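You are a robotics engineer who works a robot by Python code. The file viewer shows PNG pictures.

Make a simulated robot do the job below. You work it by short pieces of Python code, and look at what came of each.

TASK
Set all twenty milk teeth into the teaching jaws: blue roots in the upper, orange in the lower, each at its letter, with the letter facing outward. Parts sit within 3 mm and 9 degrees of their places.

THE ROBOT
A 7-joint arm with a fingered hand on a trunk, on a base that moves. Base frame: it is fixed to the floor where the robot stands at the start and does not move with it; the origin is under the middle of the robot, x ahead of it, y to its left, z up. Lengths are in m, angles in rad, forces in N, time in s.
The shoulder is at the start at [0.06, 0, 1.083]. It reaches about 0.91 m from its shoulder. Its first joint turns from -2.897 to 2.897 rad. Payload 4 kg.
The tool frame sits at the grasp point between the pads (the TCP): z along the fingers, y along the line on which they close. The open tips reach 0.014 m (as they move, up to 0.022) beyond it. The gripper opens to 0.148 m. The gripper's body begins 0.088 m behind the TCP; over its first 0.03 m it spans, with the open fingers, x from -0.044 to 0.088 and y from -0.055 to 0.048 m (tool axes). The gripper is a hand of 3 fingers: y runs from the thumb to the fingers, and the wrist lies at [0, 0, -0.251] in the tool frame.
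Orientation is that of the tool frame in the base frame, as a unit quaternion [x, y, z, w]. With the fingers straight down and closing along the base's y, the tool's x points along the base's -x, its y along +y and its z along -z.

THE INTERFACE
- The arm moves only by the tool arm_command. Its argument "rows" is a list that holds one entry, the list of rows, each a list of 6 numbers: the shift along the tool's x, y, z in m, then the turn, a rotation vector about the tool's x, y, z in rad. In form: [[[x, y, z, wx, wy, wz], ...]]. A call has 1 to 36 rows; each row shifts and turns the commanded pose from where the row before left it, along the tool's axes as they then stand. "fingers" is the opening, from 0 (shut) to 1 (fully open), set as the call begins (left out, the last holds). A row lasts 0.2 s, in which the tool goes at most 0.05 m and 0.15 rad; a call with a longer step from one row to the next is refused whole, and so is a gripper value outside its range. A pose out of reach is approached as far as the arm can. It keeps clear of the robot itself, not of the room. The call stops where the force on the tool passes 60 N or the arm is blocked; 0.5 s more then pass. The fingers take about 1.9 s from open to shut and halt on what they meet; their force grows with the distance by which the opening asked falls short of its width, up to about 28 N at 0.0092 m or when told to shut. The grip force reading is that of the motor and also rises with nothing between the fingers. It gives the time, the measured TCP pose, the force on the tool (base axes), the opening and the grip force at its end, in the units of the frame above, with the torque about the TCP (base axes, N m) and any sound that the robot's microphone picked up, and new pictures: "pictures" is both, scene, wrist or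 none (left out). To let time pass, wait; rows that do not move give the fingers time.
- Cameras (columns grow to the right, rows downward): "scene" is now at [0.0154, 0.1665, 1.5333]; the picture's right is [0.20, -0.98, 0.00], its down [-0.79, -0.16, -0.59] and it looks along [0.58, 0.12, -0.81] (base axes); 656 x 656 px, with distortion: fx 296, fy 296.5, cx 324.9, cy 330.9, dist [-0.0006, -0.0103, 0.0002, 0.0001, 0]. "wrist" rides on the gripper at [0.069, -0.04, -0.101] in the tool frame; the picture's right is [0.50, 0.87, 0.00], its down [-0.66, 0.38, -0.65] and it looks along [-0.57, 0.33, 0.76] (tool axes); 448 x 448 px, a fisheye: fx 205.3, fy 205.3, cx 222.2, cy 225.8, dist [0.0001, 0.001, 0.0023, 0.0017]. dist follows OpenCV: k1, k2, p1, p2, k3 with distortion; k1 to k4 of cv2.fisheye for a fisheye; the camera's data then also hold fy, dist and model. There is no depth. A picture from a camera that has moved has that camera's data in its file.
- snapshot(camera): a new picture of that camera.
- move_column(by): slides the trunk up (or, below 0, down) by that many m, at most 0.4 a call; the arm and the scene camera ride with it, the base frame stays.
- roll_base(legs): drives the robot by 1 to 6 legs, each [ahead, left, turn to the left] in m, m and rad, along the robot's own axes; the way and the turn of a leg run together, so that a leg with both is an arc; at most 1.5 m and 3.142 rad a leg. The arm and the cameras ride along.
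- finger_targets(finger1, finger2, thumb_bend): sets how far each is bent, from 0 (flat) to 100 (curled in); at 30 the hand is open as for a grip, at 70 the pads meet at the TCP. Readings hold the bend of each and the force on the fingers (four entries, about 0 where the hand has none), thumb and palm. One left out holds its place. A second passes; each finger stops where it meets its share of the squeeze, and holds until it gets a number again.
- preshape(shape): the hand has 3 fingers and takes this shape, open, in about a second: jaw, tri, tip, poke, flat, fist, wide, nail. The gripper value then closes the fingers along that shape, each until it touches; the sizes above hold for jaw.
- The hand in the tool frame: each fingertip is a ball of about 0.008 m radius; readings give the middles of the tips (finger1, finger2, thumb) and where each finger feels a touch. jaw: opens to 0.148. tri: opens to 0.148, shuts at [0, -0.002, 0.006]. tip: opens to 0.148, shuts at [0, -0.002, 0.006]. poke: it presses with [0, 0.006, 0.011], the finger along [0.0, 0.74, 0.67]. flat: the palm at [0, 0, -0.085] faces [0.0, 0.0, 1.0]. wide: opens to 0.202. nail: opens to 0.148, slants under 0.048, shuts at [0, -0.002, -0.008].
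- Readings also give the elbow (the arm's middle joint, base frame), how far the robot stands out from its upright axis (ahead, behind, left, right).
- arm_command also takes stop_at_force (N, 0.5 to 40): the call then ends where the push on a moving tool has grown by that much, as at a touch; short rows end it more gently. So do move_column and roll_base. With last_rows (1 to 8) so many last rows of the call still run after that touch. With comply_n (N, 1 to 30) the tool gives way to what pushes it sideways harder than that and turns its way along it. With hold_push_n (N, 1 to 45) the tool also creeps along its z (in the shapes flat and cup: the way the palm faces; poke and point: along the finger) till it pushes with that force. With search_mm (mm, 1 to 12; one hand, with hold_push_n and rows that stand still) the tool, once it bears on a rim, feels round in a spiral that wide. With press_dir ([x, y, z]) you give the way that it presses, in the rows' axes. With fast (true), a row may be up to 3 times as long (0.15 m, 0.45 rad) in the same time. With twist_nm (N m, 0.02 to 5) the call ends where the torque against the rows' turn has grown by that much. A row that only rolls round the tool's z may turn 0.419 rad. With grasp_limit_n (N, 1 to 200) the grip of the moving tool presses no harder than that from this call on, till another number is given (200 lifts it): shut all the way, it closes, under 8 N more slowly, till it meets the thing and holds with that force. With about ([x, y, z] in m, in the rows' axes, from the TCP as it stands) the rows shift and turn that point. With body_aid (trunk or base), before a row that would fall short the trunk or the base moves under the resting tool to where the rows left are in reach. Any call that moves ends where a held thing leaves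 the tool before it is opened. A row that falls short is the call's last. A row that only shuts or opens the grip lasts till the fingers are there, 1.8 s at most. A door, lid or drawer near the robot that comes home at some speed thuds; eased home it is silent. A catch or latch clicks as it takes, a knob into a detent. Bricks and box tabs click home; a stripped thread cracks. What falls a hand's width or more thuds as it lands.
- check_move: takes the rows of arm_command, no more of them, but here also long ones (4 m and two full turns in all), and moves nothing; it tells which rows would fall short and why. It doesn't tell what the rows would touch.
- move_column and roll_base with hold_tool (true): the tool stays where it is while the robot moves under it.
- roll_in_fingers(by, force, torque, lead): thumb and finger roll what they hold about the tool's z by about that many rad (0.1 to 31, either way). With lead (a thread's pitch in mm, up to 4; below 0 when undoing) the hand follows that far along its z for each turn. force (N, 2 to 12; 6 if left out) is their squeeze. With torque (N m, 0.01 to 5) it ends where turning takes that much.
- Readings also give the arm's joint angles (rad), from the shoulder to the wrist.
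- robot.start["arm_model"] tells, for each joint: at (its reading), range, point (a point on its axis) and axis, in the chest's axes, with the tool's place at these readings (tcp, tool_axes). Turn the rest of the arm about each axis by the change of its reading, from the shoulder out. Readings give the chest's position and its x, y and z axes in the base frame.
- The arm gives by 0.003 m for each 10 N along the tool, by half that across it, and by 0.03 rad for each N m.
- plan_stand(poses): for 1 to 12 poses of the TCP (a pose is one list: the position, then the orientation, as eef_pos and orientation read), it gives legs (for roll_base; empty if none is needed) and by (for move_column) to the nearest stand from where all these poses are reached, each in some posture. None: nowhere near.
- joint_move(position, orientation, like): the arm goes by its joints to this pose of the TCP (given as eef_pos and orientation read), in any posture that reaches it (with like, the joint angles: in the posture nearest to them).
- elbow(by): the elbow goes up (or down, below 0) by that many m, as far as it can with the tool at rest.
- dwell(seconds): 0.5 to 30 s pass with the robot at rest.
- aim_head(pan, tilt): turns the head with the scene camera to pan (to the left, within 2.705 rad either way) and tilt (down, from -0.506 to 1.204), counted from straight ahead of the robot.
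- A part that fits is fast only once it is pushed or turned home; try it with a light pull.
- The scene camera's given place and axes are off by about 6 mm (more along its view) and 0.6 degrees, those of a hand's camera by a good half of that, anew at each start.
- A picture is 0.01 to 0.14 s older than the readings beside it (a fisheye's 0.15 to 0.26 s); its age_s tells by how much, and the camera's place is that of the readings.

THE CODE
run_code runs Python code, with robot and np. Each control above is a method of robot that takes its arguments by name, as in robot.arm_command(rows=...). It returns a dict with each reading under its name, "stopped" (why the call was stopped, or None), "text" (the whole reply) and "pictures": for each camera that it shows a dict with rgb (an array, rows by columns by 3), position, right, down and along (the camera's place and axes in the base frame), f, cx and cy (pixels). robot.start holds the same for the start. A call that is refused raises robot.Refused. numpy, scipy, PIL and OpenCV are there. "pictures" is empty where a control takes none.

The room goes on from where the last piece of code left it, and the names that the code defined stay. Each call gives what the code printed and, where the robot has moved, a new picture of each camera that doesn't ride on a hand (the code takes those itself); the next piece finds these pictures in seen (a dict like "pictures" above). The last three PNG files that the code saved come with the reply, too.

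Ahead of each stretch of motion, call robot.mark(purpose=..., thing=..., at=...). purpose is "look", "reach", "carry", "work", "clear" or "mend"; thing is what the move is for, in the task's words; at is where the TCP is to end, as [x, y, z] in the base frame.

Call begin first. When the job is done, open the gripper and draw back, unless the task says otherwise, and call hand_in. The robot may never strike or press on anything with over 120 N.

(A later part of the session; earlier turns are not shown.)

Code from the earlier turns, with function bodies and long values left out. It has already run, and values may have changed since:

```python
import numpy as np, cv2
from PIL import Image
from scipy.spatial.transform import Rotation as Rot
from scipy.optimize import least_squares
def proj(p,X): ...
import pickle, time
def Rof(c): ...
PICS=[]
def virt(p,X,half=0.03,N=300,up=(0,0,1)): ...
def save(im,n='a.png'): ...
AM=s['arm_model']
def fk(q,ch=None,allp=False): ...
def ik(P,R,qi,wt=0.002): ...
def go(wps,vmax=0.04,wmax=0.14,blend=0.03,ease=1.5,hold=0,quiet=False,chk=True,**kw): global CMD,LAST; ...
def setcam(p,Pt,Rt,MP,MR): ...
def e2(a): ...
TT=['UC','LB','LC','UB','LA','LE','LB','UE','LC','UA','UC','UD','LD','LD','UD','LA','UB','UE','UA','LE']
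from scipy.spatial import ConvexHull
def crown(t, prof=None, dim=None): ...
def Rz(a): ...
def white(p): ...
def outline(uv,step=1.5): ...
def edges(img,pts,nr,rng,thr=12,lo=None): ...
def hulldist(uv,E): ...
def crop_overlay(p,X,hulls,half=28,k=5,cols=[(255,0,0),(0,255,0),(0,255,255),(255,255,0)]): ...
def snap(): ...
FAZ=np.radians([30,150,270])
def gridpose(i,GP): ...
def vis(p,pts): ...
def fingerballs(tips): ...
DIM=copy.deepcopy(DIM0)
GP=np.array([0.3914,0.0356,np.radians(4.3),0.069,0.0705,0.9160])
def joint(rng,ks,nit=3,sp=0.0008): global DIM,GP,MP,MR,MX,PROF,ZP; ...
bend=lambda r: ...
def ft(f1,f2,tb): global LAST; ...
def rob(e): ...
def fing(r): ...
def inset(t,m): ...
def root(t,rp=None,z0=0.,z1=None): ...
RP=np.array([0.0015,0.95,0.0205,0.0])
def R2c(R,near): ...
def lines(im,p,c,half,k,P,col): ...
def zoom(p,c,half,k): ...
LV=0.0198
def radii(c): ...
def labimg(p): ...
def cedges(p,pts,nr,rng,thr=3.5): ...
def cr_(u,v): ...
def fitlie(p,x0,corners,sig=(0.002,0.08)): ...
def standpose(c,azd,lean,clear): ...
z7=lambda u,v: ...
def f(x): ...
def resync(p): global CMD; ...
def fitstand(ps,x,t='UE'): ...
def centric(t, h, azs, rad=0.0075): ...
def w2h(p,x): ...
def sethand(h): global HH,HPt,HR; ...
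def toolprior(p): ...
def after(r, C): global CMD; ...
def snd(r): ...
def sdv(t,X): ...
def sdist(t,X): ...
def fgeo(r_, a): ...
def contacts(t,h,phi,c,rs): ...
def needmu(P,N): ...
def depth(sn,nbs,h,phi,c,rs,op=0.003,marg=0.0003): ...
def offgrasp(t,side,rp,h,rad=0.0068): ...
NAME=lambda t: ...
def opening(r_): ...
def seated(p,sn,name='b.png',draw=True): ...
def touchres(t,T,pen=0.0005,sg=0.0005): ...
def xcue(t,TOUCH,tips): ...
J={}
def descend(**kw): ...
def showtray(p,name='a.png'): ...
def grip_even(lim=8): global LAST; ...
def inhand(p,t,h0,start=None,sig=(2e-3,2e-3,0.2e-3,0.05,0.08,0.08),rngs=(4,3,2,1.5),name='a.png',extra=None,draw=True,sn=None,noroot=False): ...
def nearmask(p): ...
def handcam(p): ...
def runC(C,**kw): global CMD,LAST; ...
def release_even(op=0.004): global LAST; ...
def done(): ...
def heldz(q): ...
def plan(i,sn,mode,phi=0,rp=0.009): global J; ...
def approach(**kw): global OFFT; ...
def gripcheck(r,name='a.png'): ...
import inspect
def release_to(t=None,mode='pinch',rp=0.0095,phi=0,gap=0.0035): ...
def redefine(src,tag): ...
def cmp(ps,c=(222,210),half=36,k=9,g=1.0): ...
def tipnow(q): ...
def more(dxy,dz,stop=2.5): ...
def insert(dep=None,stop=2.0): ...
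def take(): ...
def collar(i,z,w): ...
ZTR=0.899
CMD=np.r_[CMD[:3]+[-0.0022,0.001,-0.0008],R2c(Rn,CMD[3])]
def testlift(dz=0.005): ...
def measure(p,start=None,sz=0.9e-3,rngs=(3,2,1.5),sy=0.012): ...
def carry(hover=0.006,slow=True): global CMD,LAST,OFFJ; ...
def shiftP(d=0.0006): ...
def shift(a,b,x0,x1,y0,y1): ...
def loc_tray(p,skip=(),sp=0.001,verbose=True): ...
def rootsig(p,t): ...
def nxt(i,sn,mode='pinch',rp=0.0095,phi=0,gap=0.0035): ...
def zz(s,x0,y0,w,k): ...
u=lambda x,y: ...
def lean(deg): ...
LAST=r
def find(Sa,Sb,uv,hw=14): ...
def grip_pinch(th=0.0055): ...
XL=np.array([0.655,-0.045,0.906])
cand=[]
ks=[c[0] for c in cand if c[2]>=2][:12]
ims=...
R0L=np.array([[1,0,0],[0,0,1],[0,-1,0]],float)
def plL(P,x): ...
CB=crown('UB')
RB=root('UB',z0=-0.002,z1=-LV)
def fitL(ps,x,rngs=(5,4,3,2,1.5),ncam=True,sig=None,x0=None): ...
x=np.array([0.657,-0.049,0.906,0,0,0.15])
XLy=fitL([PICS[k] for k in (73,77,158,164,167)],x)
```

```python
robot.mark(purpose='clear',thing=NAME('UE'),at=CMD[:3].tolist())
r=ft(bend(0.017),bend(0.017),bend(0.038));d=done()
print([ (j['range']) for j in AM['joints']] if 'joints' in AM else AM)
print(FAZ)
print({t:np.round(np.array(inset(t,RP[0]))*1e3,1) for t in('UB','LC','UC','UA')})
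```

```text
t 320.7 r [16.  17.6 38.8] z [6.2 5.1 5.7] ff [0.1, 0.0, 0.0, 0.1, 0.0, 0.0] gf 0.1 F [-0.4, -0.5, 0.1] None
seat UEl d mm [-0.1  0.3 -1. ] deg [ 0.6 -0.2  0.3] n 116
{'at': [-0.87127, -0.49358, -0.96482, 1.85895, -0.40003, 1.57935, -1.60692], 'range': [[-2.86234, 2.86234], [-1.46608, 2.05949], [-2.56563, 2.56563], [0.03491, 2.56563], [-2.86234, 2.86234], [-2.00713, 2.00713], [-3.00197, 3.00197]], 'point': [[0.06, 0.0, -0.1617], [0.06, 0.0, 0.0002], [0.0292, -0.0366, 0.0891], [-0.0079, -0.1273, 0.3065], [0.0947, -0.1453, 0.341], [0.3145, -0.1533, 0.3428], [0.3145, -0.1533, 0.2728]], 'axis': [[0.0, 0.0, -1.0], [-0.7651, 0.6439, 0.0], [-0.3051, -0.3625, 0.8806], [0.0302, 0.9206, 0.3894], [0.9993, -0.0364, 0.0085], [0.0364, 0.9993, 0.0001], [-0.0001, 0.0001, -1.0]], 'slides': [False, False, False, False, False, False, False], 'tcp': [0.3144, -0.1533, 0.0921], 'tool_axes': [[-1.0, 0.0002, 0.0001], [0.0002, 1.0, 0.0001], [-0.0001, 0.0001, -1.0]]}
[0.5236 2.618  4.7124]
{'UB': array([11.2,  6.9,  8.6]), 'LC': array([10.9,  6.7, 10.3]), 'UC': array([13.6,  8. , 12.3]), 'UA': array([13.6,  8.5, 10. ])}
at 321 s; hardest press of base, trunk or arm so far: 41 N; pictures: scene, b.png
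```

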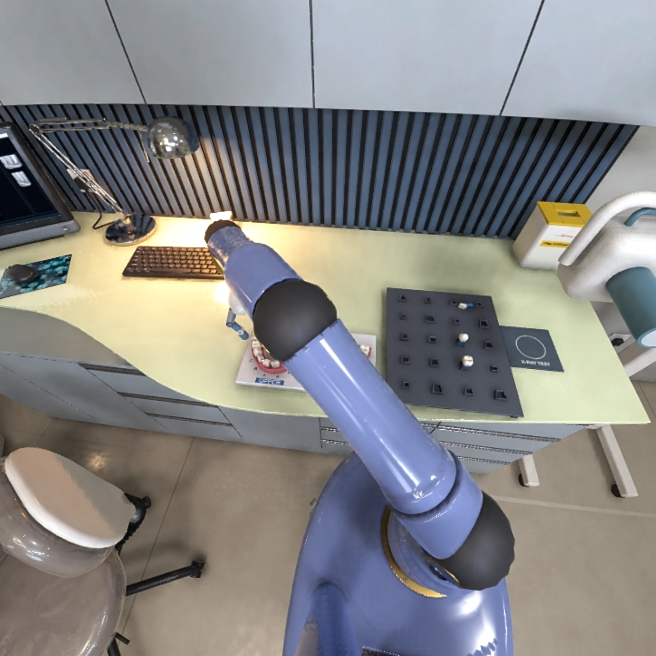

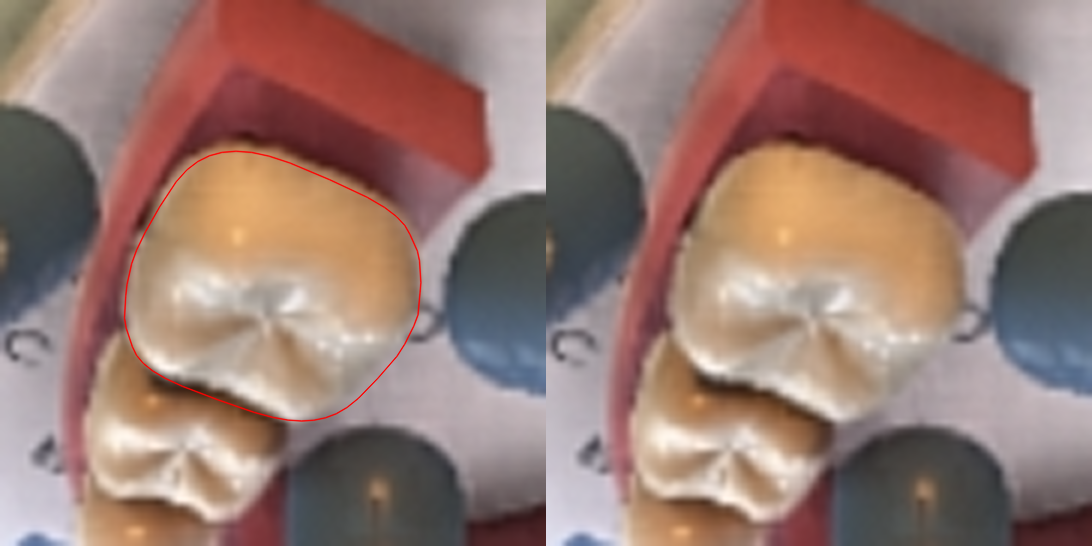

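```python
RL=Rot.from_rotvec(XLy[3:]).as_matrix()@R0L;OL=XLy[:3]
HG=0.0037;ALPHA=2.0
gp=OL+RL@[-0.0001,0,HG]
cd=np.r_[RL[:2,2],0];cd/=np.linalg.norm(cd);xh=np.array([cd[1],-cd[0],0])
b=np.cos(np.radians(ALPHA))*np.array([0,0,1.])+np.sin(np.radians(ALPHA))*cd
Rp=np.c_[xh,np.cross(-b,xh),-b]
ZTIP=ZTR+0.0095
Ppick=np.r_[gp[:2],ZTIP]-Rp@[0,0.0087,0.0062]
print('pick',Ppick.round(4),R2c(Rp,-160),'mid-plane z',gp[2].round(4))
HRl=Rp.T@RL;HPl=Rp.T@(OL-Ppick)+[0,-0.0012,0.0005];print(HRl.round(3),(HPl*1e3).round(1))
g3=gridpose(3,GP)
def placepose(zt,leandeg,HR_,HP_):
    e=np.r_[e2(g3[3]),0];Rt=Rot.from_rotvec(-e*np.radians(leandeg)).as_matrix()@Rz(g3[3])
    O=np.r_[g3[:2],zt]+Rt@[0,0,0.0205];R=Rt@HR_.T;return O-R@HP_,R
def tipsfor(rs): return np.array([[r_*np.cos(a),r_*np.sin(a),0.0065] for r_,a in zip(rs,FAZ)])
def handballs(P,R,rs):
    B=fingerballs(tipsfor(rs));X=np.array([b_[0] for b_ in B]);rr=np.array([b_[1] for b_ in B]);rr=np.where(rr<0.0096,0.008,rr-0.0005)
    t=np.linspace(0,6.283,24);ring=np.vstack([np.c_[0.048*np.cos(t),0.048*np.sin(t),np.full(24,z)] for z in(-0.088,-0.11,-0.136)])
    X=np.vstack([X,ring,[0.069,-0.04,-0.105]]);rr=np.r_[rr,np.zeros(len(ring)),0.025];return X@R.T+P,rr
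def clearance(P,R,rs,skip=()):
    X,rr=handballs(P,R,rs);out={'tray':((X[:,2]-rr-ZTR).min(),int((X[:,2]-rr).argmin()))}
    best=(1,None)
    for i in range(20):
        if i in skip: continue
        g=gridpose(i,GP);wo,wi,d_=inset(TT[i],RP[0]-0.003);L=(X-np.r_[g[:2],ZTR])@Rz(g[3]);top=0.043 if i in(10,14) else 0.0085;ex_=0.004 if i in(10,14) else 0
        dd=np.linalg.norm(np.maximum(0,np.c_[np.abs(L[:,0])-d_/2-ex_,np.abs(L[:,1])-wo/2-ex_,L[:,2]-top]),axis=1)-rr
        if dd.min()<best[0]: best=(dd.min(),(i,int(dd.argmin())))
    out['collars']=best;return {k:(round(v[0]*1e3,1),v[1]) for k,v in out.items()}
print('pick',clearance(Ppick,Rp,[0.0215]*3))
for ln in (0,2,4):
    for zt in (0.0,0.003):
        P,R=placepose(ZTR+zt,ln,HRl,HPl);print(ln,zt,P.round(3),np.round(R2c(R,0),1),clearance(P,R,[0.015,0.015,0.0215]),clearance(P,R,[0.021,0.021,0.0215]))
P,R=placepose(ZTR+0.003,3,HRl,HPl)
c0=np.r_[Ppick+[0,0,0.05],R2c(Rp,-160)];c1=np.r_[P+[0,0,0.045],R2c(R,0)]
qq,e=ik(c0[:3],Rof(c0),np.array([0.0,0.69,-0.26,1.26,0.18,1.2,1.0]))
for s_ in np.linspace(0,1,9):
    c=c0+(c1-c0)*s_;qq,e=ik(c[:3],Rof(c),qq);print(qq.round(2),round(e,4),fk(qq,allp=True)[2][[3,5]].round(2).tolist(),clearance(c[:3],Rof(c),[0.015,0.015,0.0215]))
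```

```text
pick [ 0.6538 -0.0355  0.9144] [np.float64(-159.76205013598326), np.float64(-1.8765282172506008), np.float64(-0.691839468274455)] mid-plane z 0.9061
[[ 0.997  0.073  0.   ]
 [ 0.01  -0.144 -0.99 ]
 [-0.072  0.987 -0.144]] [ 0.1 11.1  9.6]
pick {'tray': (np.float64(0.1), 36), 'collars': (np.float64(3.9), (2, 37))}
0 0.0 [ 0.671 -0.077  0.932] [  8.4 -80.8 -11.9] {'tray': (np.float64(-1.9), 60), 'collars': (np.float64(0.3), (1, 108))} {'tray': (np.float64(-1.9), 60), 'collars': (np.float64(-0.1), (6, 11))}
0 0.003 [ 0.671 -0.077  0.935] [  8.4 -80.8 -11.9] {'tray': (np.float64(1.1), 60), 'collars': (np.float64(0.3), (1, 108))} {'tray': (np.float64(1.1), 60), 'collars': (np.float64(0.3), (1, 108))}
2 0.0 [ 0.671 -0.078  0.932] [  8.2 -78.9 -11.6] {'tray': (np.float64(1.7), 60), 'collars': (np.float64(1.8), (1, 108))} {'tray': (np.float64(1.7), 60), 'collars': (np.float64(0.9), (6, 11))}
2 0.003 [ 0.671 -0.078  0.935] [  8.2 -78.9 -11.6] {'tray': (np.float64(4.7), 60), 'collars': (np.float64(4.8), (1, 108))} {'tray': (np.float64(4.7), 60), 'collars': (np.float64(2.6), (6, 11))}
4 0.0 [ 0.671 -0.079  0.932] [  8.1 -76.9 -11.4] {'tray': (np.float64(5.1), 11), 'collars': (np.float64(4.5), (6, 11))} {'tray': (np.float64(3.9), 11), 'collars': (np.float64(2.2), (6, 11))}
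4 0.003 [ 0.671 -0.079  0.935] [  8.1 -76.9 -11.4] {'tray': (np.float64(8.1), 11), 'collars': (np.float64(6.3), (6, 11))} {'tray': (np.float64(6.9), 11), 'collars': (np.float64(4.0), (6, 11))}
[ 0.    0.73 -0.26  1.28  0.16  1.14  0.96] 0.0 [[0.35, 0.05, 1.31], [0.65, -0.03, 1.21]] {'tray': (np.float64(50.1), 36), 'collars': (np.float64(43.1), (2, 36))}
[-0.06  0.7  -0.26  1.33 -0.03  1.07  0.74] 0.0 [[0.34, 0.07, 1.32], [0.65, 0.01, 1.21]] {'tray': (np.float64(49.3), 36), 'collars': (np.float64(43.8), (2, 36))}
[-0.13  0.7  -0.26  1.37 -0.23  1.02  0.54] 0.0 [[0.34, 0.08, 1.32], [0.64, 0.04, 1.2]] {'tray': (np.float64(50.6), 36), 'collars': (np.float64(47.4), (2, 0))}
[-0.2   0.71 -0.27  1.41 -0.42  1.    0.34] 0.0 [[0.34, 0.1, 1.32], [0.64, 0.07, 1.19]] {'tray': (np.float64(52.4), 0), 'collars': (np.float64(47.8), (2, 0))}
[-0.26  0.74 -0.29  1.43 -0.61  1.01  0.15] 0.0 [[0.35, 0.12, 1.31], [0.64, 0.1, 1.16]] {'tray': (np.float64(51.5), 0), 'collars': (np.float64(47.4), (2, 2))}
[-0.32  0.79 -0.3   1.45 -0.79  1.05 -0.06] 0.0 [[0.35, 0.13, 1.3], [0.64, 0.13, 1.14]] {'tray': (np.float64(51.2), 1), 'collars': (np.float64(44.8), (2, 7))}
[-0.36  0.85 -0.32  1.45 -0.93  1.11 -0.29] 0.0 [[0.36, 0.15, 1.28], [0.63, 0.15, 1.1]] {'tray': (np.float64(46.2), 11), 'collars': (np.float64(40.2), (2, 11))}
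[-0.4   0.92 -0.34  1.44 -1.06  1.18 -0.53] 0.0 [[0.37, 0.16, 1.26], [0.63, 0.16, 1.07]] {'tray': (np.float64(45.8), 11), 'collars': (np.float64(42.0), (6, 11))}
[-0.42  1.01 -0.36  1.42 -1.16  1.26 -0.81] 0.0 [[0.38, 0.17, 1.23], [0.64, 0.16, 1.03]] {'tray': (np.float64(51.5), 60), 'collars': (np.float64(45.5), (6, 11))}
at 321 s; hardest press of base, trunk or arm so far: 41 N; pictures: none, as the robot has not moved
```

```python
J=dict(i=3,sn='UBr',t='UB',mode='two',phi=0,P=Ppick.copy(),R=Rp,psi=-159.76,g=g3)
hv=np.r_[Ppick[:2]-[0.0015,-0.0012],0.947,R2c(Rp,-160)]
robot.mark(purpose='mend',thing='fallen upper B tooth',at=Ppick.tolist())
u0=CMD.copy();u0[2]=0.978;u1=hv.copy();u1[2]=0.98
r=go([u0,u1,hv],blend=[0.018,0.02],vmax=0.045,wmax=0.145,hold=3);print([l for l in LAST['text'].split('\n') if 'lean' in l])
p=snap();J['hover']=p;Pt,Rt=toolprior(p);print('prior P-cmd',((Pt-CMD[:3])*1e3).round(1))
loc_tray(p,sp=0.001)
def locL(p,sz=0.0004,name='b.png'):
    # hand pose from the lying tooth's outline
    P0_,R0_=p['P'].copy(),p['R'].copy();x=np.zeros(6);Cw=plL(CB,XLy);Rw=plL(RB,XLy)
    def setp(x): setcam(p,P0_+x[:3],Rot.from_rotvec(x[3:]).as_matrix()@R0_,MP,MR)
    im=p['rgb'].astype(np.float32)
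    for rg in (5,3,2,1.5):
        C=proj(p,Cw);pts,nr=outline(C,1.0);E1,ok=edges(white(p),pts,nr,rg,thr=10);E1=E1[ok&vis(p,pts)]
        pts,nr=outline(proj(p,Rw),1.0);E2,ok=edges(im[...,2]-im[...,0],pts,nr,rg,thr=5);E2=E2[ok&vis(p,pts)&vis(p,pts+2*nr)&(hulldist(C,pts)>1.5)]
        def f(x):
            setp(x);return np.r_[x/np.array([1e-3,1e-3,sz,2e-3,2e-3,4e-3]),rob(hulldist(proj(p,Cw),E1)/0.6)*0.5,rob(hulldist(proj(p,Rw),E2)/0.5)*0.5]
        x=least_squares(f,x,x_scale=1e-3,max_nfev=15).x;setp(x)
    print('locL d',(x[:3]*1e3).round(1),np.degrees(x[3:]).round(2),'P-cmd',((p['P']-p['cmd'][:3])*1e3).round(1),np.degrees(Rot.from_matrix(p['R']@Rof(p['cmd']).T).as_rotvec()).round(2),len(E1),len(E2))
    save(np.hstack([crop_overlay(p,OL,[Cw,Rw],50,6),crop_overlay(p,OL,[],50,6)]),name)
locL(p)
```

```text
t 324.7 cmd [   0.6523   -0.0343    0.947  -159.7621] err mm [ 1.8 -0.9 -3.9] deg [ 0.1 -0.6 -0.6] F [0.9, -0.5, -0.4] w 0.0349 gf 0.1 j7 0.86 stop None
[]
prior P-cmd [ 1.5 -1.5 -4.1]
numpy/_core/_methods.py:222: RuntimeWarning: Degrees of freedom <= 0 for slice
  ret = _var(a, axis=axis, dtype=dtype, out=out, ddof=ddof,
numpy/_core/_methods.py:180: RuntimeWarning: invalid value encountered in divide
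  arrmean = um.true_divide(arrmean, div, out=arrmean,
numpy/_core/_methods.py:214: RuntimeWarning: invalid value encountered in scalar divide
  ret = ret.dtype.type(ret / rcount)
loc_tray n 0 rms px nan d [0. 0. 0.] [0. 0. 0.] edge 0.0 P-cmd [ 1.5 -1.5 -1.4] -0.64
locL d [ 0.1  0.4 -0.1] [0.   0.   0.02] P-cmd [ 1.6 -1.  -1.5] [ 0.08 -0.54 -0.6 ] 51 0
at 325 s; hardest press of base, trunk or arm so far: 41 N; pictures: scene, b.png
```

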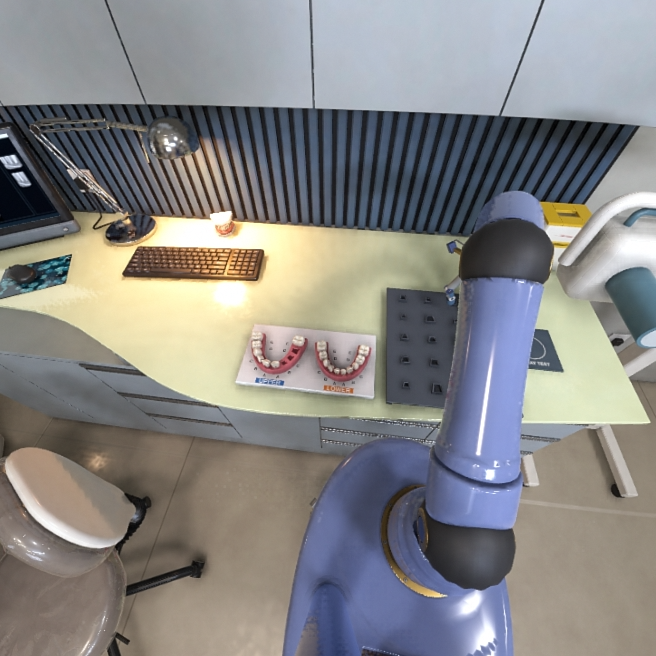

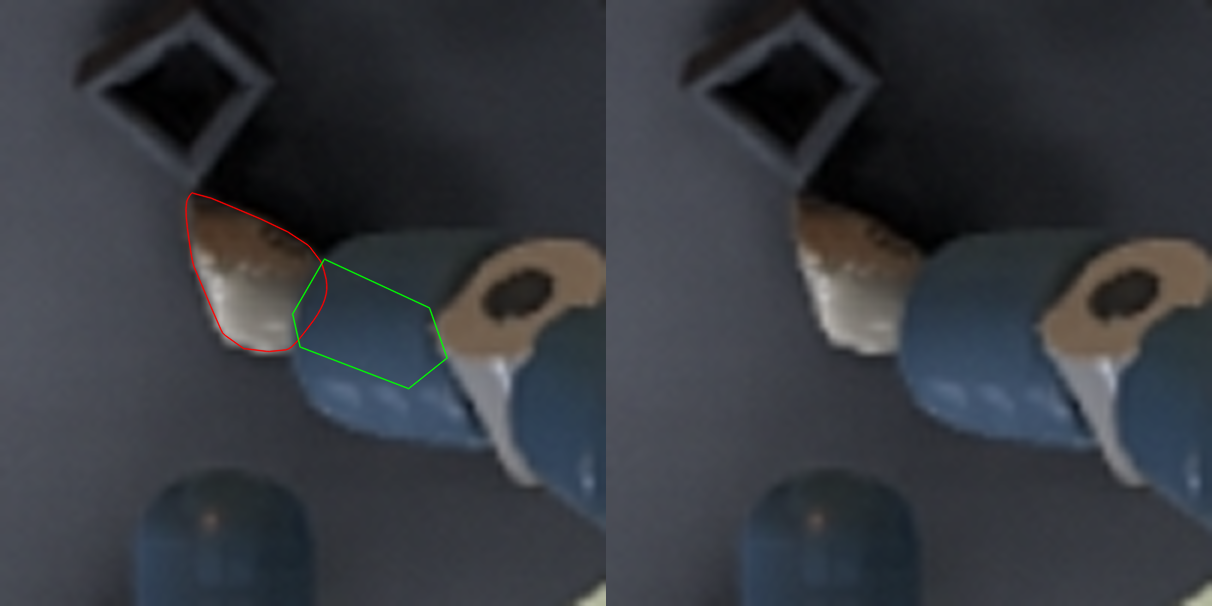

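```python
def fresh(p):
    Pt,Rt=toolprior(p);setcam(p,Pt+[0,0,0.0003],Rt,MP,MR);return p
p=fresh(J['hover']);locL(p,sz=0.0005)
dR=Rof(p['cmd'])@p['R'].T;tgt=np.r_[p['cmd'][:3]+Ppick-p['P'],R2c(dR@Rp,p['cmd'][3])];print(tgt)
mid=tgt+[0,0,0.017,0,0,0];low=tgt+[0,0,0.004,0,0,0]
r=go([mid,low],vmax=0.009,blend=0.002,ease=1.,hold=3,fingers=opening(0.0208));fing(r)
p=fresh(snap());locL(p,sz=0.0005);J['pre']=p
print('TCP vs plan in pick axes',(Rp.T@(p['P']-Ppick)*1e3).round(1))
```

```text
locL d [-0.7 -0.4  0.1] [-0.    0.    0.01] P-cmd [ 0.8 -1.8 -3.7] [ 0.07 -0.54 -0.61] 52 0
[   0.6529   -0.0337    0.9181 -159.1454   -1.9406   -0.1736]
t 326.6 cmd [   0.6529   -0.0337    0.9221 -159.1454] err mm [ 1.  -0.4 -2.5] deg [ 0.1 -0.5 -0.1] F [0.3, 0.0, -0.6] w 0.0261 gf 0.0 j7 0.845 stop None
  r [21.6 22.4 19.5] z [7.1 6.5 6.2] ff [0.1, 0.0, 0.0, 0.0, 0.0, 0.0] touch None
locL d [-0.1 -2.6  0.5] [-0.01 -0.    0.03] P-cmd [ 0.9 -3.3 -3. ] [ 0.06 -0.53 -0.21] 67 21
TCP vs plan in pick axes [-0.5  1.5 -4.7]
at 327 s; hardest press of base, trunk or arm so far: 41 N; pictures: scene, b.png
```

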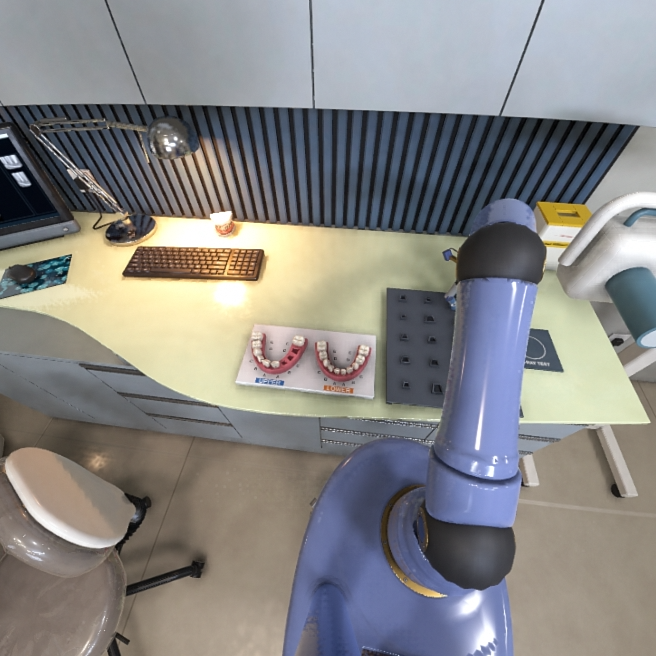

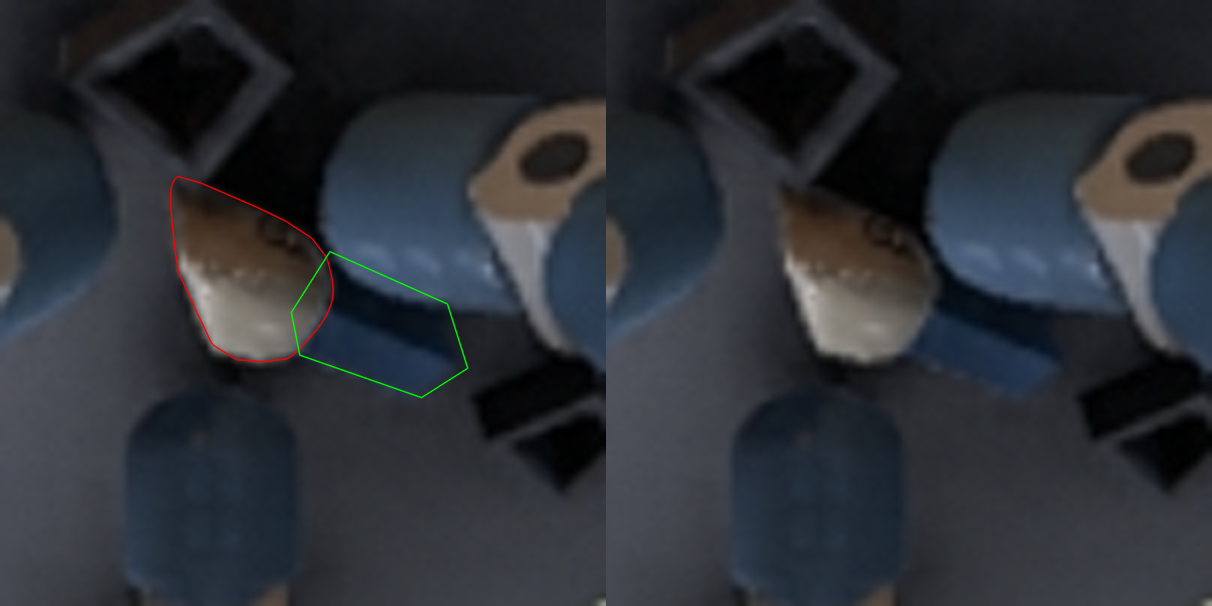

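```python
ims=[]
for p in (J['hover'],J['pre'],PICS[167]):
    X=OL+[0,0.005,0];half,k=62,5;c=np.round(proj(p,X)[0]).astype(int);z=zoom(p,c,half,k);z=(255*(z/255.)**0.5).astype(np.uint8)
    for i in (2,3): lines(z,p,c,half,k,collar(i,0.907,0.0032),(255,255,0))
    for Pm,col in((plL(CB,XLy),(255,0,0)),(plL(RB,XLy),(0,255,0))):
        uv=proj(p,Pm);h_=uv[ConvexHull(uv).vertices];cv2.polylines(z,[np.round((((h_-(c-half))+.5)*k-.5)*8).astype(np.int32)],True,col,1,cv2.LINE_AA,3)
    ims.append(z)
save(np.hstack(ims[:2]),'a.png');save(ims[2],'b.png')
```

```text
at 327 s; hardest press of base, trunk or arm so far: 41 N; pictures: a.png, b.png
```

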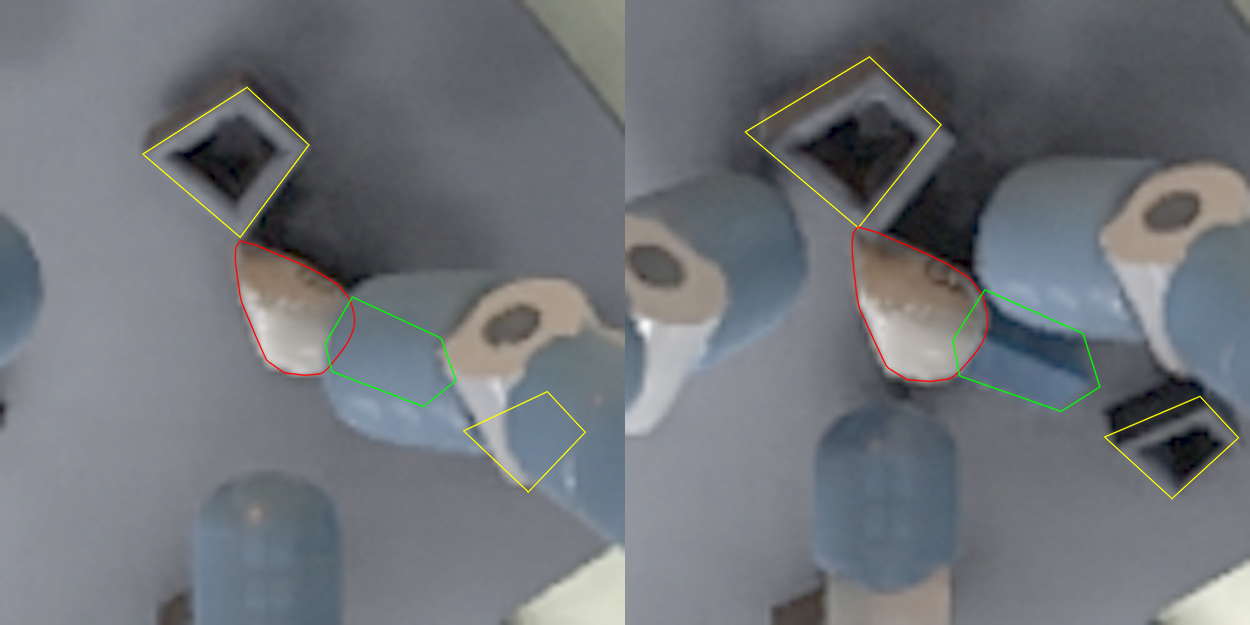

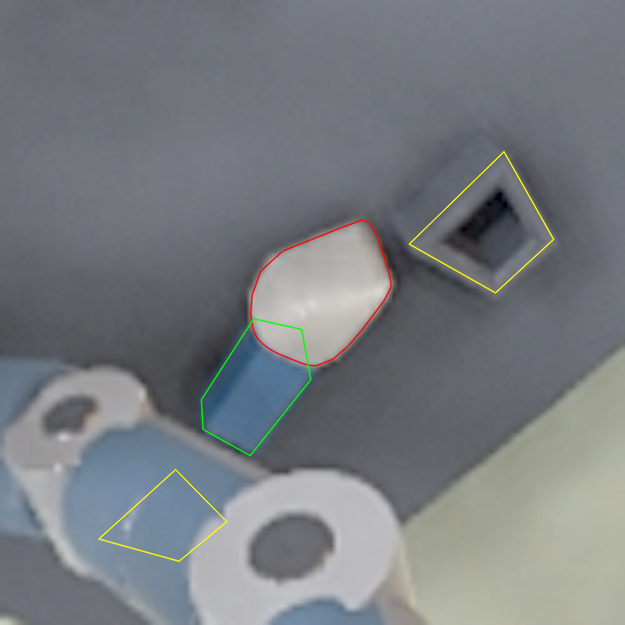

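```python
def loc_collars(p,obs,sp=0.0008,sz=0.0007,w=0.0028,z=0.907):
    P0_,R0_=p['P'].copy(),p['R'].copy()
    def setp(x): setcam(p,P0_+x[:3],Rot.from_rotvec(x[3:]).as_matrix()@R0_,MP,MR)
    idx=[(i,int(np.linalg.norm(proj(p,collar(i,z,w))-uv,axis=1).argmin()),np.array(uv)) for i,uv in obs]
    def f(x):
        setp(x);return np.r_[x/np.array([sp,sp,sz,3e-3,3e-3,4e-3]),np.ravel([(proj(p,collar(i,z,w))[k]-uv)/0.8 for i,k,uv in idx])]
    o=least_squares(f,np.zeros(6),x_scale=1e-3);setp(o.x)
    print('collars d',(o.x[:3]*1e3).round(1),np.degrees(o.x[3:]).round(2),'res',(o.fun[6:]*0.8).round(1),'P-cmd',((p['P']-p['cmd'][:3])*1e3).round(1))
p=J['pre'];c=np.round(proj(p,OL+[0,0.005,0])[0]).astype(int);cv=lambda x,y:c-62+(np.array([x-625,y])+.5)/5-.5
obs=[(2,cv(765,147)),(2,cv(880,78)),(2,cv(953,140)),(2,cv(875,235)),(3,cv(1118,440)),(3,cv(1203,400)),(3,cv(1180,497))]
fresh(p);loc_collars(p,obs)
XL0=XLy.copy()
XL2=fitL([p],XLy+[0,0.002,0,0,0,0],sig=np.array([3e-3,3e-3,0.2e-3,0.02,0.05,0.15]),x0=XLy.copy(),rngs=(3,2,1.5))
Image.open('a.png').resize((1035,1035),Image.BICUBIC).save('a.png');print((XL2-XLy)[:3]*1e3,np.degrees(XL2-XLy)[3:])
```

```text
collars d [-0.2  0.1  0.9] [-0.11 -0.02 -0.13] res [ 0.2 -0.3  0.6 -0.6 -0.7 -0.4 -0.7 -0.1 -0.1  0.7  0.7  1.1 -0.   0.7] P-cmd [ 0.8 -0.6 -2.5]
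pos [ 0.6578 -0.0447  0.9057] axes [[0.946, 0.318, 0.062], [0.021, 0.132, -0.991], [-0.324, 0.939, 0.118]] px off [-0. -0.] lowest crown/root 0.8991 0.8983 top 0.9158
[-0.4281  2.5636 -0.0062] [ 0.3711  0.5861 -1.1904]
at 327 s; hardest press of base, trunk or arm so far: 41 N; pictures: a.png
```

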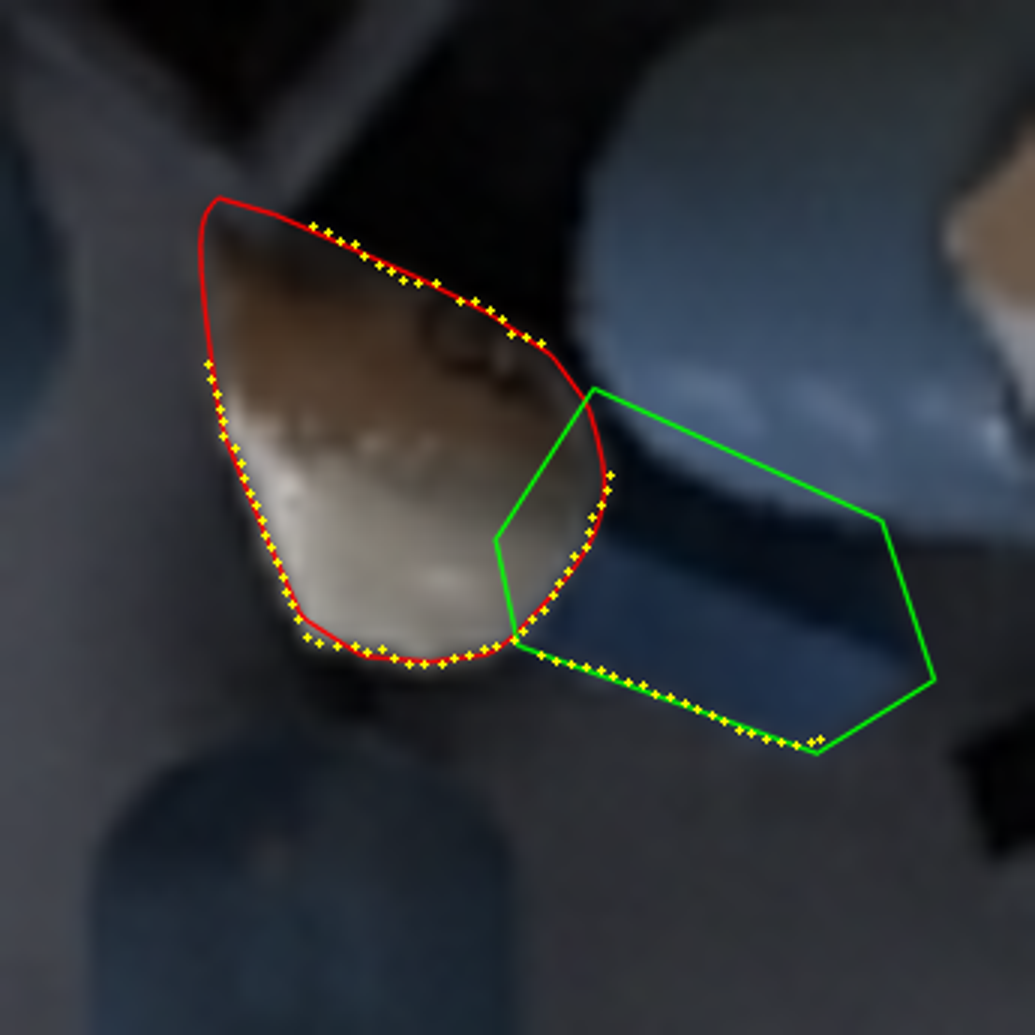

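```python
import inspect
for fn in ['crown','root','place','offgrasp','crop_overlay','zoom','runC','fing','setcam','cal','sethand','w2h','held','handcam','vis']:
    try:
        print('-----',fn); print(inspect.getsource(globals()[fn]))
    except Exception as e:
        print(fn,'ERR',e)
print(CMD, XLy, XL2, R0L, HRl, HPl, g3, Rp, Ppick, HG, ALPHA)
print(LAST['text'])
p=J['pre'];Cw=plL(CB,XL2);Rw=plL(RB,XL2)
save(np.hstack([crop_overlay(p,XL2[:3],[Cw,Rw],70,5),crop_overlay(p,XL2[:3],[],70,5)]),'a.png')
```

```text
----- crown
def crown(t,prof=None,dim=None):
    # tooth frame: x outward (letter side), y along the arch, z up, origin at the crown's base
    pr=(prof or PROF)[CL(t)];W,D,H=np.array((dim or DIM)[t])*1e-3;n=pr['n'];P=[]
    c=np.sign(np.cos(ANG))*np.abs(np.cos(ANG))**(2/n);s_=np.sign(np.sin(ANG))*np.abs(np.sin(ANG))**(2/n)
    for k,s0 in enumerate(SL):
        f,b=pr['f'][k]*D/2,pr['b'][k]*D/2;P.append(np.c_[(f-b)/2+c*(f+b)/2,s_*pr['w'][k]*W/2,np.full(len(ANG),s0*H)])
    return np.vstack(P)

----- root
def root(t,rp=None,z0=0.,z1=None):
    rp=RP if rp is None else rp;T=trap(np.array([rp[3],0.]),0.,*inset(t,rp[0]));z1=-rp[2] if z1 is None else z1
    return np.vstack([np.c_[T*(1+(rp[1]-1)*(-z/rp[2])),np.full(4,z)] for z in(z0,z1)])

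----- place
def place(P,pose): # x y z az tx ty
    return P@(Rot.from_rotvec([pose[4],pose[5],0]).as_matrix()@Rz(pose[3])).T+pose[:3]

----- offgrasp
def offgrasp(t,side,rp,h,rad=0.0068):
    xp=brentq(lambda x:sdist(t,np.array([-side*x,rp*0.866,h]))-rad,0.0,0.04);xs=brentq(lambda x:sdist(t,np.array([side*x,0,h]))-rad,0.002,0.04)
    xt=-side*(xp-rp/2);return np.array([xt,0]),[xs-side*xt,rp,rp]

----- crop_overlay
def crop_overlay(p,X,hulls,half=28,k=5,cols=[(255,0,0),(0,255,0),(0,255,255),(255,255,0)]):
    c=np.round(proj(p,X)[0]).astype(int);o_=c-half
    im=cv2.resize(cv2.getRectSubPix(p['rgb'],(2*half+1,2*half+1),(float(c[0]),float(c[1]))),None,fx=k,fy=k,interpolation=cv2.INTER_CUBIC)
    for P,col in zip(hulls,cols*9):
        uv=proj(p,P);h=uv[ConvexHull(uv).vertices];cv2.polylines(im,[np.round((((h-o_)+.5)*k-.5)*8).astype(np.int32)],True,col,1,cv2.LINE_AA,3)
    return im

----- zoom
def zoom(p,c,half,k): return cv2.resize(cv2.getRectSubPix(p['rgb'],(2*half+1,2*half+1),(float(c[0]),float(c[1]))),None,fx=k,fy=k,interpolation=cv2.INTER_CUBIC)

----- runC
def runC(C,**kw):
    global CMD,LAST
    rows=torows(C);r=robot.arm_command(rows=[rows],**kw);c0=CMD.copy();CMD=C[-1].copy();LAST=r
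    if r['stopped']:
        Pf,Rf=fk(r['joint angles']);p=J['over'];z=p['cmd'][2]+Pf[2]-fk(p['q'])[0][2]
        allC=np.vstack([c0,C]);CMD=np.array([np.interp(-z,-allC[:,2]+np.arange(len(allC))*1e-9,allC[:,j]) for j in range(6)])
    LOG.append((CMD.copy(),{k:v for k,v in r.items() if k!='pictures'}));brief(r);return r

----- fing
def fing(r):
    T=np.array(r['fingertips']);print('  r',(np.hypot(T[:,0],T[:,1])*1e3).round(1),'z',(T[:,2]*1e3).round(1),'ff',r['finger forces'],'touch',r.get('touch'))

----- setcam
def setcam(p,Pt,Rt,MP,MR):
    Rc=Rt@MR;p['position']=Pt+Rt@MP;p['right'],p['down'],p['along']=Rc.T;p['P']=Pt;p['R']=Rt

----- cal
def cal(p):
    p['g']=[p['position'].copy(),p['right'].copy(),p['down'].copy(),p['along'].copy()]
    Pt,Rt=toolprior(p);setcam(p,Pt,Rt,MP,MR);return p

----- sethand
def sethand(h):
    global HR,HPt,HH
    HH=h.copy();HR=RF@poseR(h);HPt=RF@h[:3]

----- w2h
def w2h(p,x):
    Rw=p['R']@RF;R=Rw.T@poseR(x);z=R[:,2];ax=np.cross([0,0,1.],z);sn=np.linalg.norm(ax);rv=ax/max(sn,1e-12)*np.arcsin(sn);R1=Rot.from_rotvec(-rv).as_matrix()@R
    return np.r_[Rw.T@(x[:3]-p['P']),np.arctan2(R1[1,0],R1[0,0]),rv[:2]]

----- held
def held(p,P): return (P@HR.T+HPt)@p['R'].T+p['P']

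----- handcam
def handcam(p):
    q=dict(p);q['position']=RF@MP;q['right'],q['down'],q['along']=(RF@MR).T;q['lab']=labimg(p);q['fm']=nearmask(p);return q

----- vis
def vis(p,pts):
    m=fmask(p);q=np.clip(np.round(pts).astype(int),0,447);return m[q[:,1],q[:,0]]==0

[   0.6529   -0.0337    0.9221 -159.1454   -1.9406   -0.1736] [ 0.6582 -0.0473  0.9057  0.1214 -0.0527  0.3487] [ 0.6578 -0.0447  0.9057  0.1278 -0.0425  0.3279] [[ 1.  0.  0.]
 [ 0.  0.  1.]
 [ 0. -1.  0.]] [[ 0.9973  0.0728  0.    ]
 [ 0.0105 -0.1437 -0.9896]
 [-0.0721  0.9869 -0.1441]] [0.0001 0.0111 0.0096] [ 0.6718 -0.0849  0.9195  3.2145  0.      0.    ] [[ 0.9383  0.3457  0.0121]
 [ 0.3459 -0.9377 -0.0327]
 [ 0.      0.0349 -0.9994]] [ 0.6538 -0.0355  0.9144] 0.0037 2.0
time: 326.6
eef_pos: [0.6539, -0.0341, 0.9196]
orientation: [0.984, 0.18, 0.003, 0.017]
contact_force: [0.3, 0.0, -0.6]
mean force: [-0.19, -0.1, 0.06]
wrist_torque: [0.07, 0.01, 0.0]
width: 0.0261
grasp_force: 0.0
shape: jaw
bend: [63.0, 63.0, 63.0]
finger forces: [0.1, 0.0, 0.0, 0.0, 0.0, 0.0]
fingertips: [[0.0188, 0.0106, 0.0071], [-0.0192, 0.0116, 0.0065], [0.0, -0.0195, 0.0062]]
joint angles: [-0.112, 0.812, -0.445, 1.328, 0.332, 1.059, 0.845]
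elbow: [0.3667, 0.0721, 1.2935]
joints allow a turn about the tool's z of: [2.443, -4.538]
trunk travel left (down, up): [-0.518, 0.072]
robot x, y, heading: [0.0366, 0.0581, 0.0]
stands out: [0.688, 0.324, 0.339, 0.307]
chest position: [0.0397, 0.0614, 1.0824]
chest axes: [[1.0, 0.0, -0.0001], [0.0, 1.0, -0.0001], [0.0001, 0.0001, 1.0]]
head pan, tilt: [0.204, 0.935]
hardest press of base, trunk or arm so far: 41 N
at 327 s; hardest press of base, trunk or arm so far: 41 N; pictures: a.png
```

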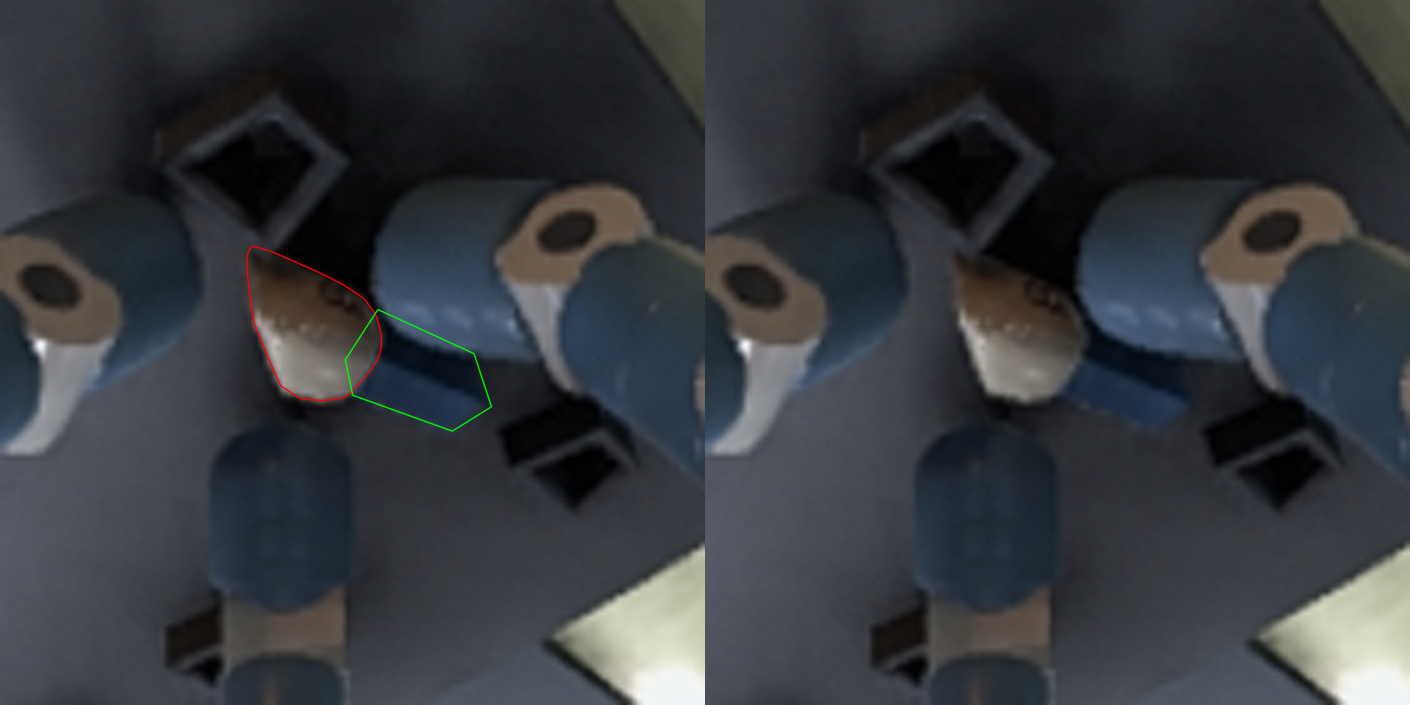

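```python
XLy=XL2.copy()
RL=Rot.from_rotvec(XLy[3:6]).as_matrix()@R0L;OL=XLy[:3].copy()
gp=OL+RL@[0,0,HG]
xh=RL[:,0].copy();xh[2]=0;xh/=np.linalg.norm(xh)
R_=np.c_[xh,np.cross([0,0,-1.],xh),[0,0,-1.]]
Rp=R_@Rot.from_rotvec([-np.radians(ALPHA),0,0]).as_matrix()
print(Rp.round(4))
Ppick=np.r_[gp[:2],ZTR+0.0090]-Rp@[0,0.0087,0.0062];print('Ppick',Ppick,'gp',gp)
p=J['pre'];print('P now',p['P'],'R now',p['R'].round(4))
T=p['tips']
def tl(X): return (X-OL)@RL
for P_,R__ in((p['P'],p['R']),(Ppick,Rp)):
    X=T@R__.T+P_;L=tl(X);print('tips in tooth frame',(L*1e3).round(1).tolist(),'height',((X[:,2]-ZTR)*1e3).round(1),'dist to crown',[round(1e3*sdist('UB',l),1) for l in L])
print(clearance(Ppick,Rp,[0.0216,0.0224,0.0195]))
print('DIM',DIM['UB'],RP,FAZ)
for r_ in (0.020,0.019,0.018,0.0174,0.017,0.016):
    X=tipsfor([r_,r_,0.0195])@Rp.T+Ppick;L=tl(X);print(r_,(L*1e3).round(1).tolist(),[round(1e3*sdist('UB',l),1) for l in L])
# collar 2
C2=collar(2,0.907,0.0028);print(C2.round(4));X=T@Rp.T+Ppick;print(X.round(4))
```

```text
[[ 0.9477  0.3188  0.0111]
 [ 0.319  -0.9472 -0.0331]
 [ 0.      0.0349 -0.9994]]
Ppick [ 0.6537 -0.0328  0.9139] gp [ 0.6566 -0.0413  0.9062]
P now [ 0.6537 -0.0343  0.9196] R now [[ 0.9369  0.3494  0.0124]
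 [ 0.3496 -0.9363 -0.0347]
 [-0.0005  0.0368 -0.9993]]
tips in tooth frame [[19.0, -5.8, 1.7], [-18.8, -9.0, -0.2], [-0.7, -3.3, 31.1]] height [13.9 14.5 13.7] dist to crown [np.float64(12.8), np.float64(13.7), np.float64(13.5)]
tips in tooth frame [[18.8, -0.0, 1.8], [-19.1, -3.1, 1.1], [0.1, 2.5, 31.8]] height [8.2 8.8 8. ] dist to crown [np.float64(12.0), np.float64(12.3), np.float64(14.0)]
{'tray': (np.float64(-0.3), 36), 'collars': (np.float64(2.5), (2, 37))}
DIM [16.2003 14.8604 18.0246] [0.0013 0.9508 0.0205 0.0001] [0.5236 2.618  4.7124]
0.02 [[17.4, -0.6, 2.5], [-17.2, -2.8, 2.7], [0.0, 2.8, 31.7]] [np.float64(10.5), np.float64(10.2), np.float64(14.0)]
0.019 [[16.5, -0.6, 3.0], [-16.3, -2.7, 3.2], [0.0, 2.8, 31.7]] [np.float64(9.6), np.float64(9.2), np.float64(14.0)]
0.018 [[15.7, -0.6, 3.5], [-15.5, -2.5, 3.7], [0.0, 2.8, 31.7]] [np.float64(8.7), np.float64(8.3), np.float64(14.0)]
0.0174 [[15.1, -0.6, 3.8], [-14.9, -2.4, 4.0], [0.0, 2.8, 31.7]] [np.float64(8.2), np.float64(7.7), np.float64(14.0)]
0.017 [[14.8, -0.6, 4.0], [-14.6, -2.4, 4.2], [0.0, 2.8, 31.7]] [np.float64(7.8), np.float64(7.3), np.float64(14.0)]
0.016 [[13.9, -0.5, 4.5], [-13.7, -2.3, 4.7], [0.0, 2.8, 31.7]] [np.float64(6.9), np.float64(6.4), np.float64(14.0)]
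[[ 0.658  -0.0068  0.907 ]
 [ 0.6593 -0.0245  0.907 ]
 [ 0.6749 -0.0201  0.907 ]
 [ 0.6741 -0.0089  0.907 ]]
[[ 0.675  -0.0371  0.9072]
 [ 0.6393 -0.0501  0.9078]
 [ 0.6476 -0.0146  0.907 ]]
at 327 s; hardest press of base, trunk or arm so far: 41 N; pictures: none, as the robot has not moved
```

```python
p=J['pre']
Ppick=np.r_[gp[:2],ZTR+0.0093]-Rp@[0,0.0087,0.0062]
dR=Rof(p['cmd'])@p['R'].T;tgt=np.r_[p['cmd'][:3]+Ppick-p['P'],R2c(dR@Rp,p['cmd'][3])];print(CMD,tgt)
mid=tgt.copy();mid[2]+=0.003
robot.mark(purpose='mend',thing=NAME('UB'),at=Ppick.tolist())
J['over']=p
C=np.array([CMD+(mid-CMD)*0.5,mid,mid+(tgt-mid)/3,mid+(tgt-mid)*2/3,tgt,tgt,tgt,tgt])
r=runC(C,stop_at_force=2.5);fing(r);time.sleep(0.3)
q=fresh(snap());J['pre2']=q;print('P-cmd prior',((q['P']-q['cmd'][:3])*1e3).round(1))
Cw=plL(CB,XLy);Rw=plL(RB,XLy)
save(np.hstack([crop_overlay(q,OL,[Cw,Rw,collar(2,0.907,0.0028),collar(3,0.907,0.0028)],70,5),crop_overlay(q,OL,[],70,5)]),'a.png')
```

```text
[   0.6529   -0.0337    0.9221 -159.1454   -1.9406   -0.1736] [   0.6529   -0.0322    0.9167 -161.0044   -1.8498   -0.1   ]
t 328.4 cmd [   0.6529   -0.0323    0.9197 -160.9902] err mm [ 1.7 -1.5 -3.9] deg [-0.  -0.6 -0.2] F [0.4, -0.3, 2.8] w 0.0249 gf 0.0 j7 0.874 stop stopped in row 7: the force on the tool changed by as much as was asked; the commanded pose now lies on the row's line, as far along as the tool got
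  r [20.7 20.8 19.5] z [5.4 6.6 6.2] ff [0.0, 0.0, 0.0, 0.0, 2.5, 0.0] touch [None, None, [0.0002, -0.0217, 0.0152]]
P-cmd prior [ 2.3 -1.2 -4.2]
at 328 s; hardest press of base, trunk or arm so far: 41 N; pictures: scene, a.png
```

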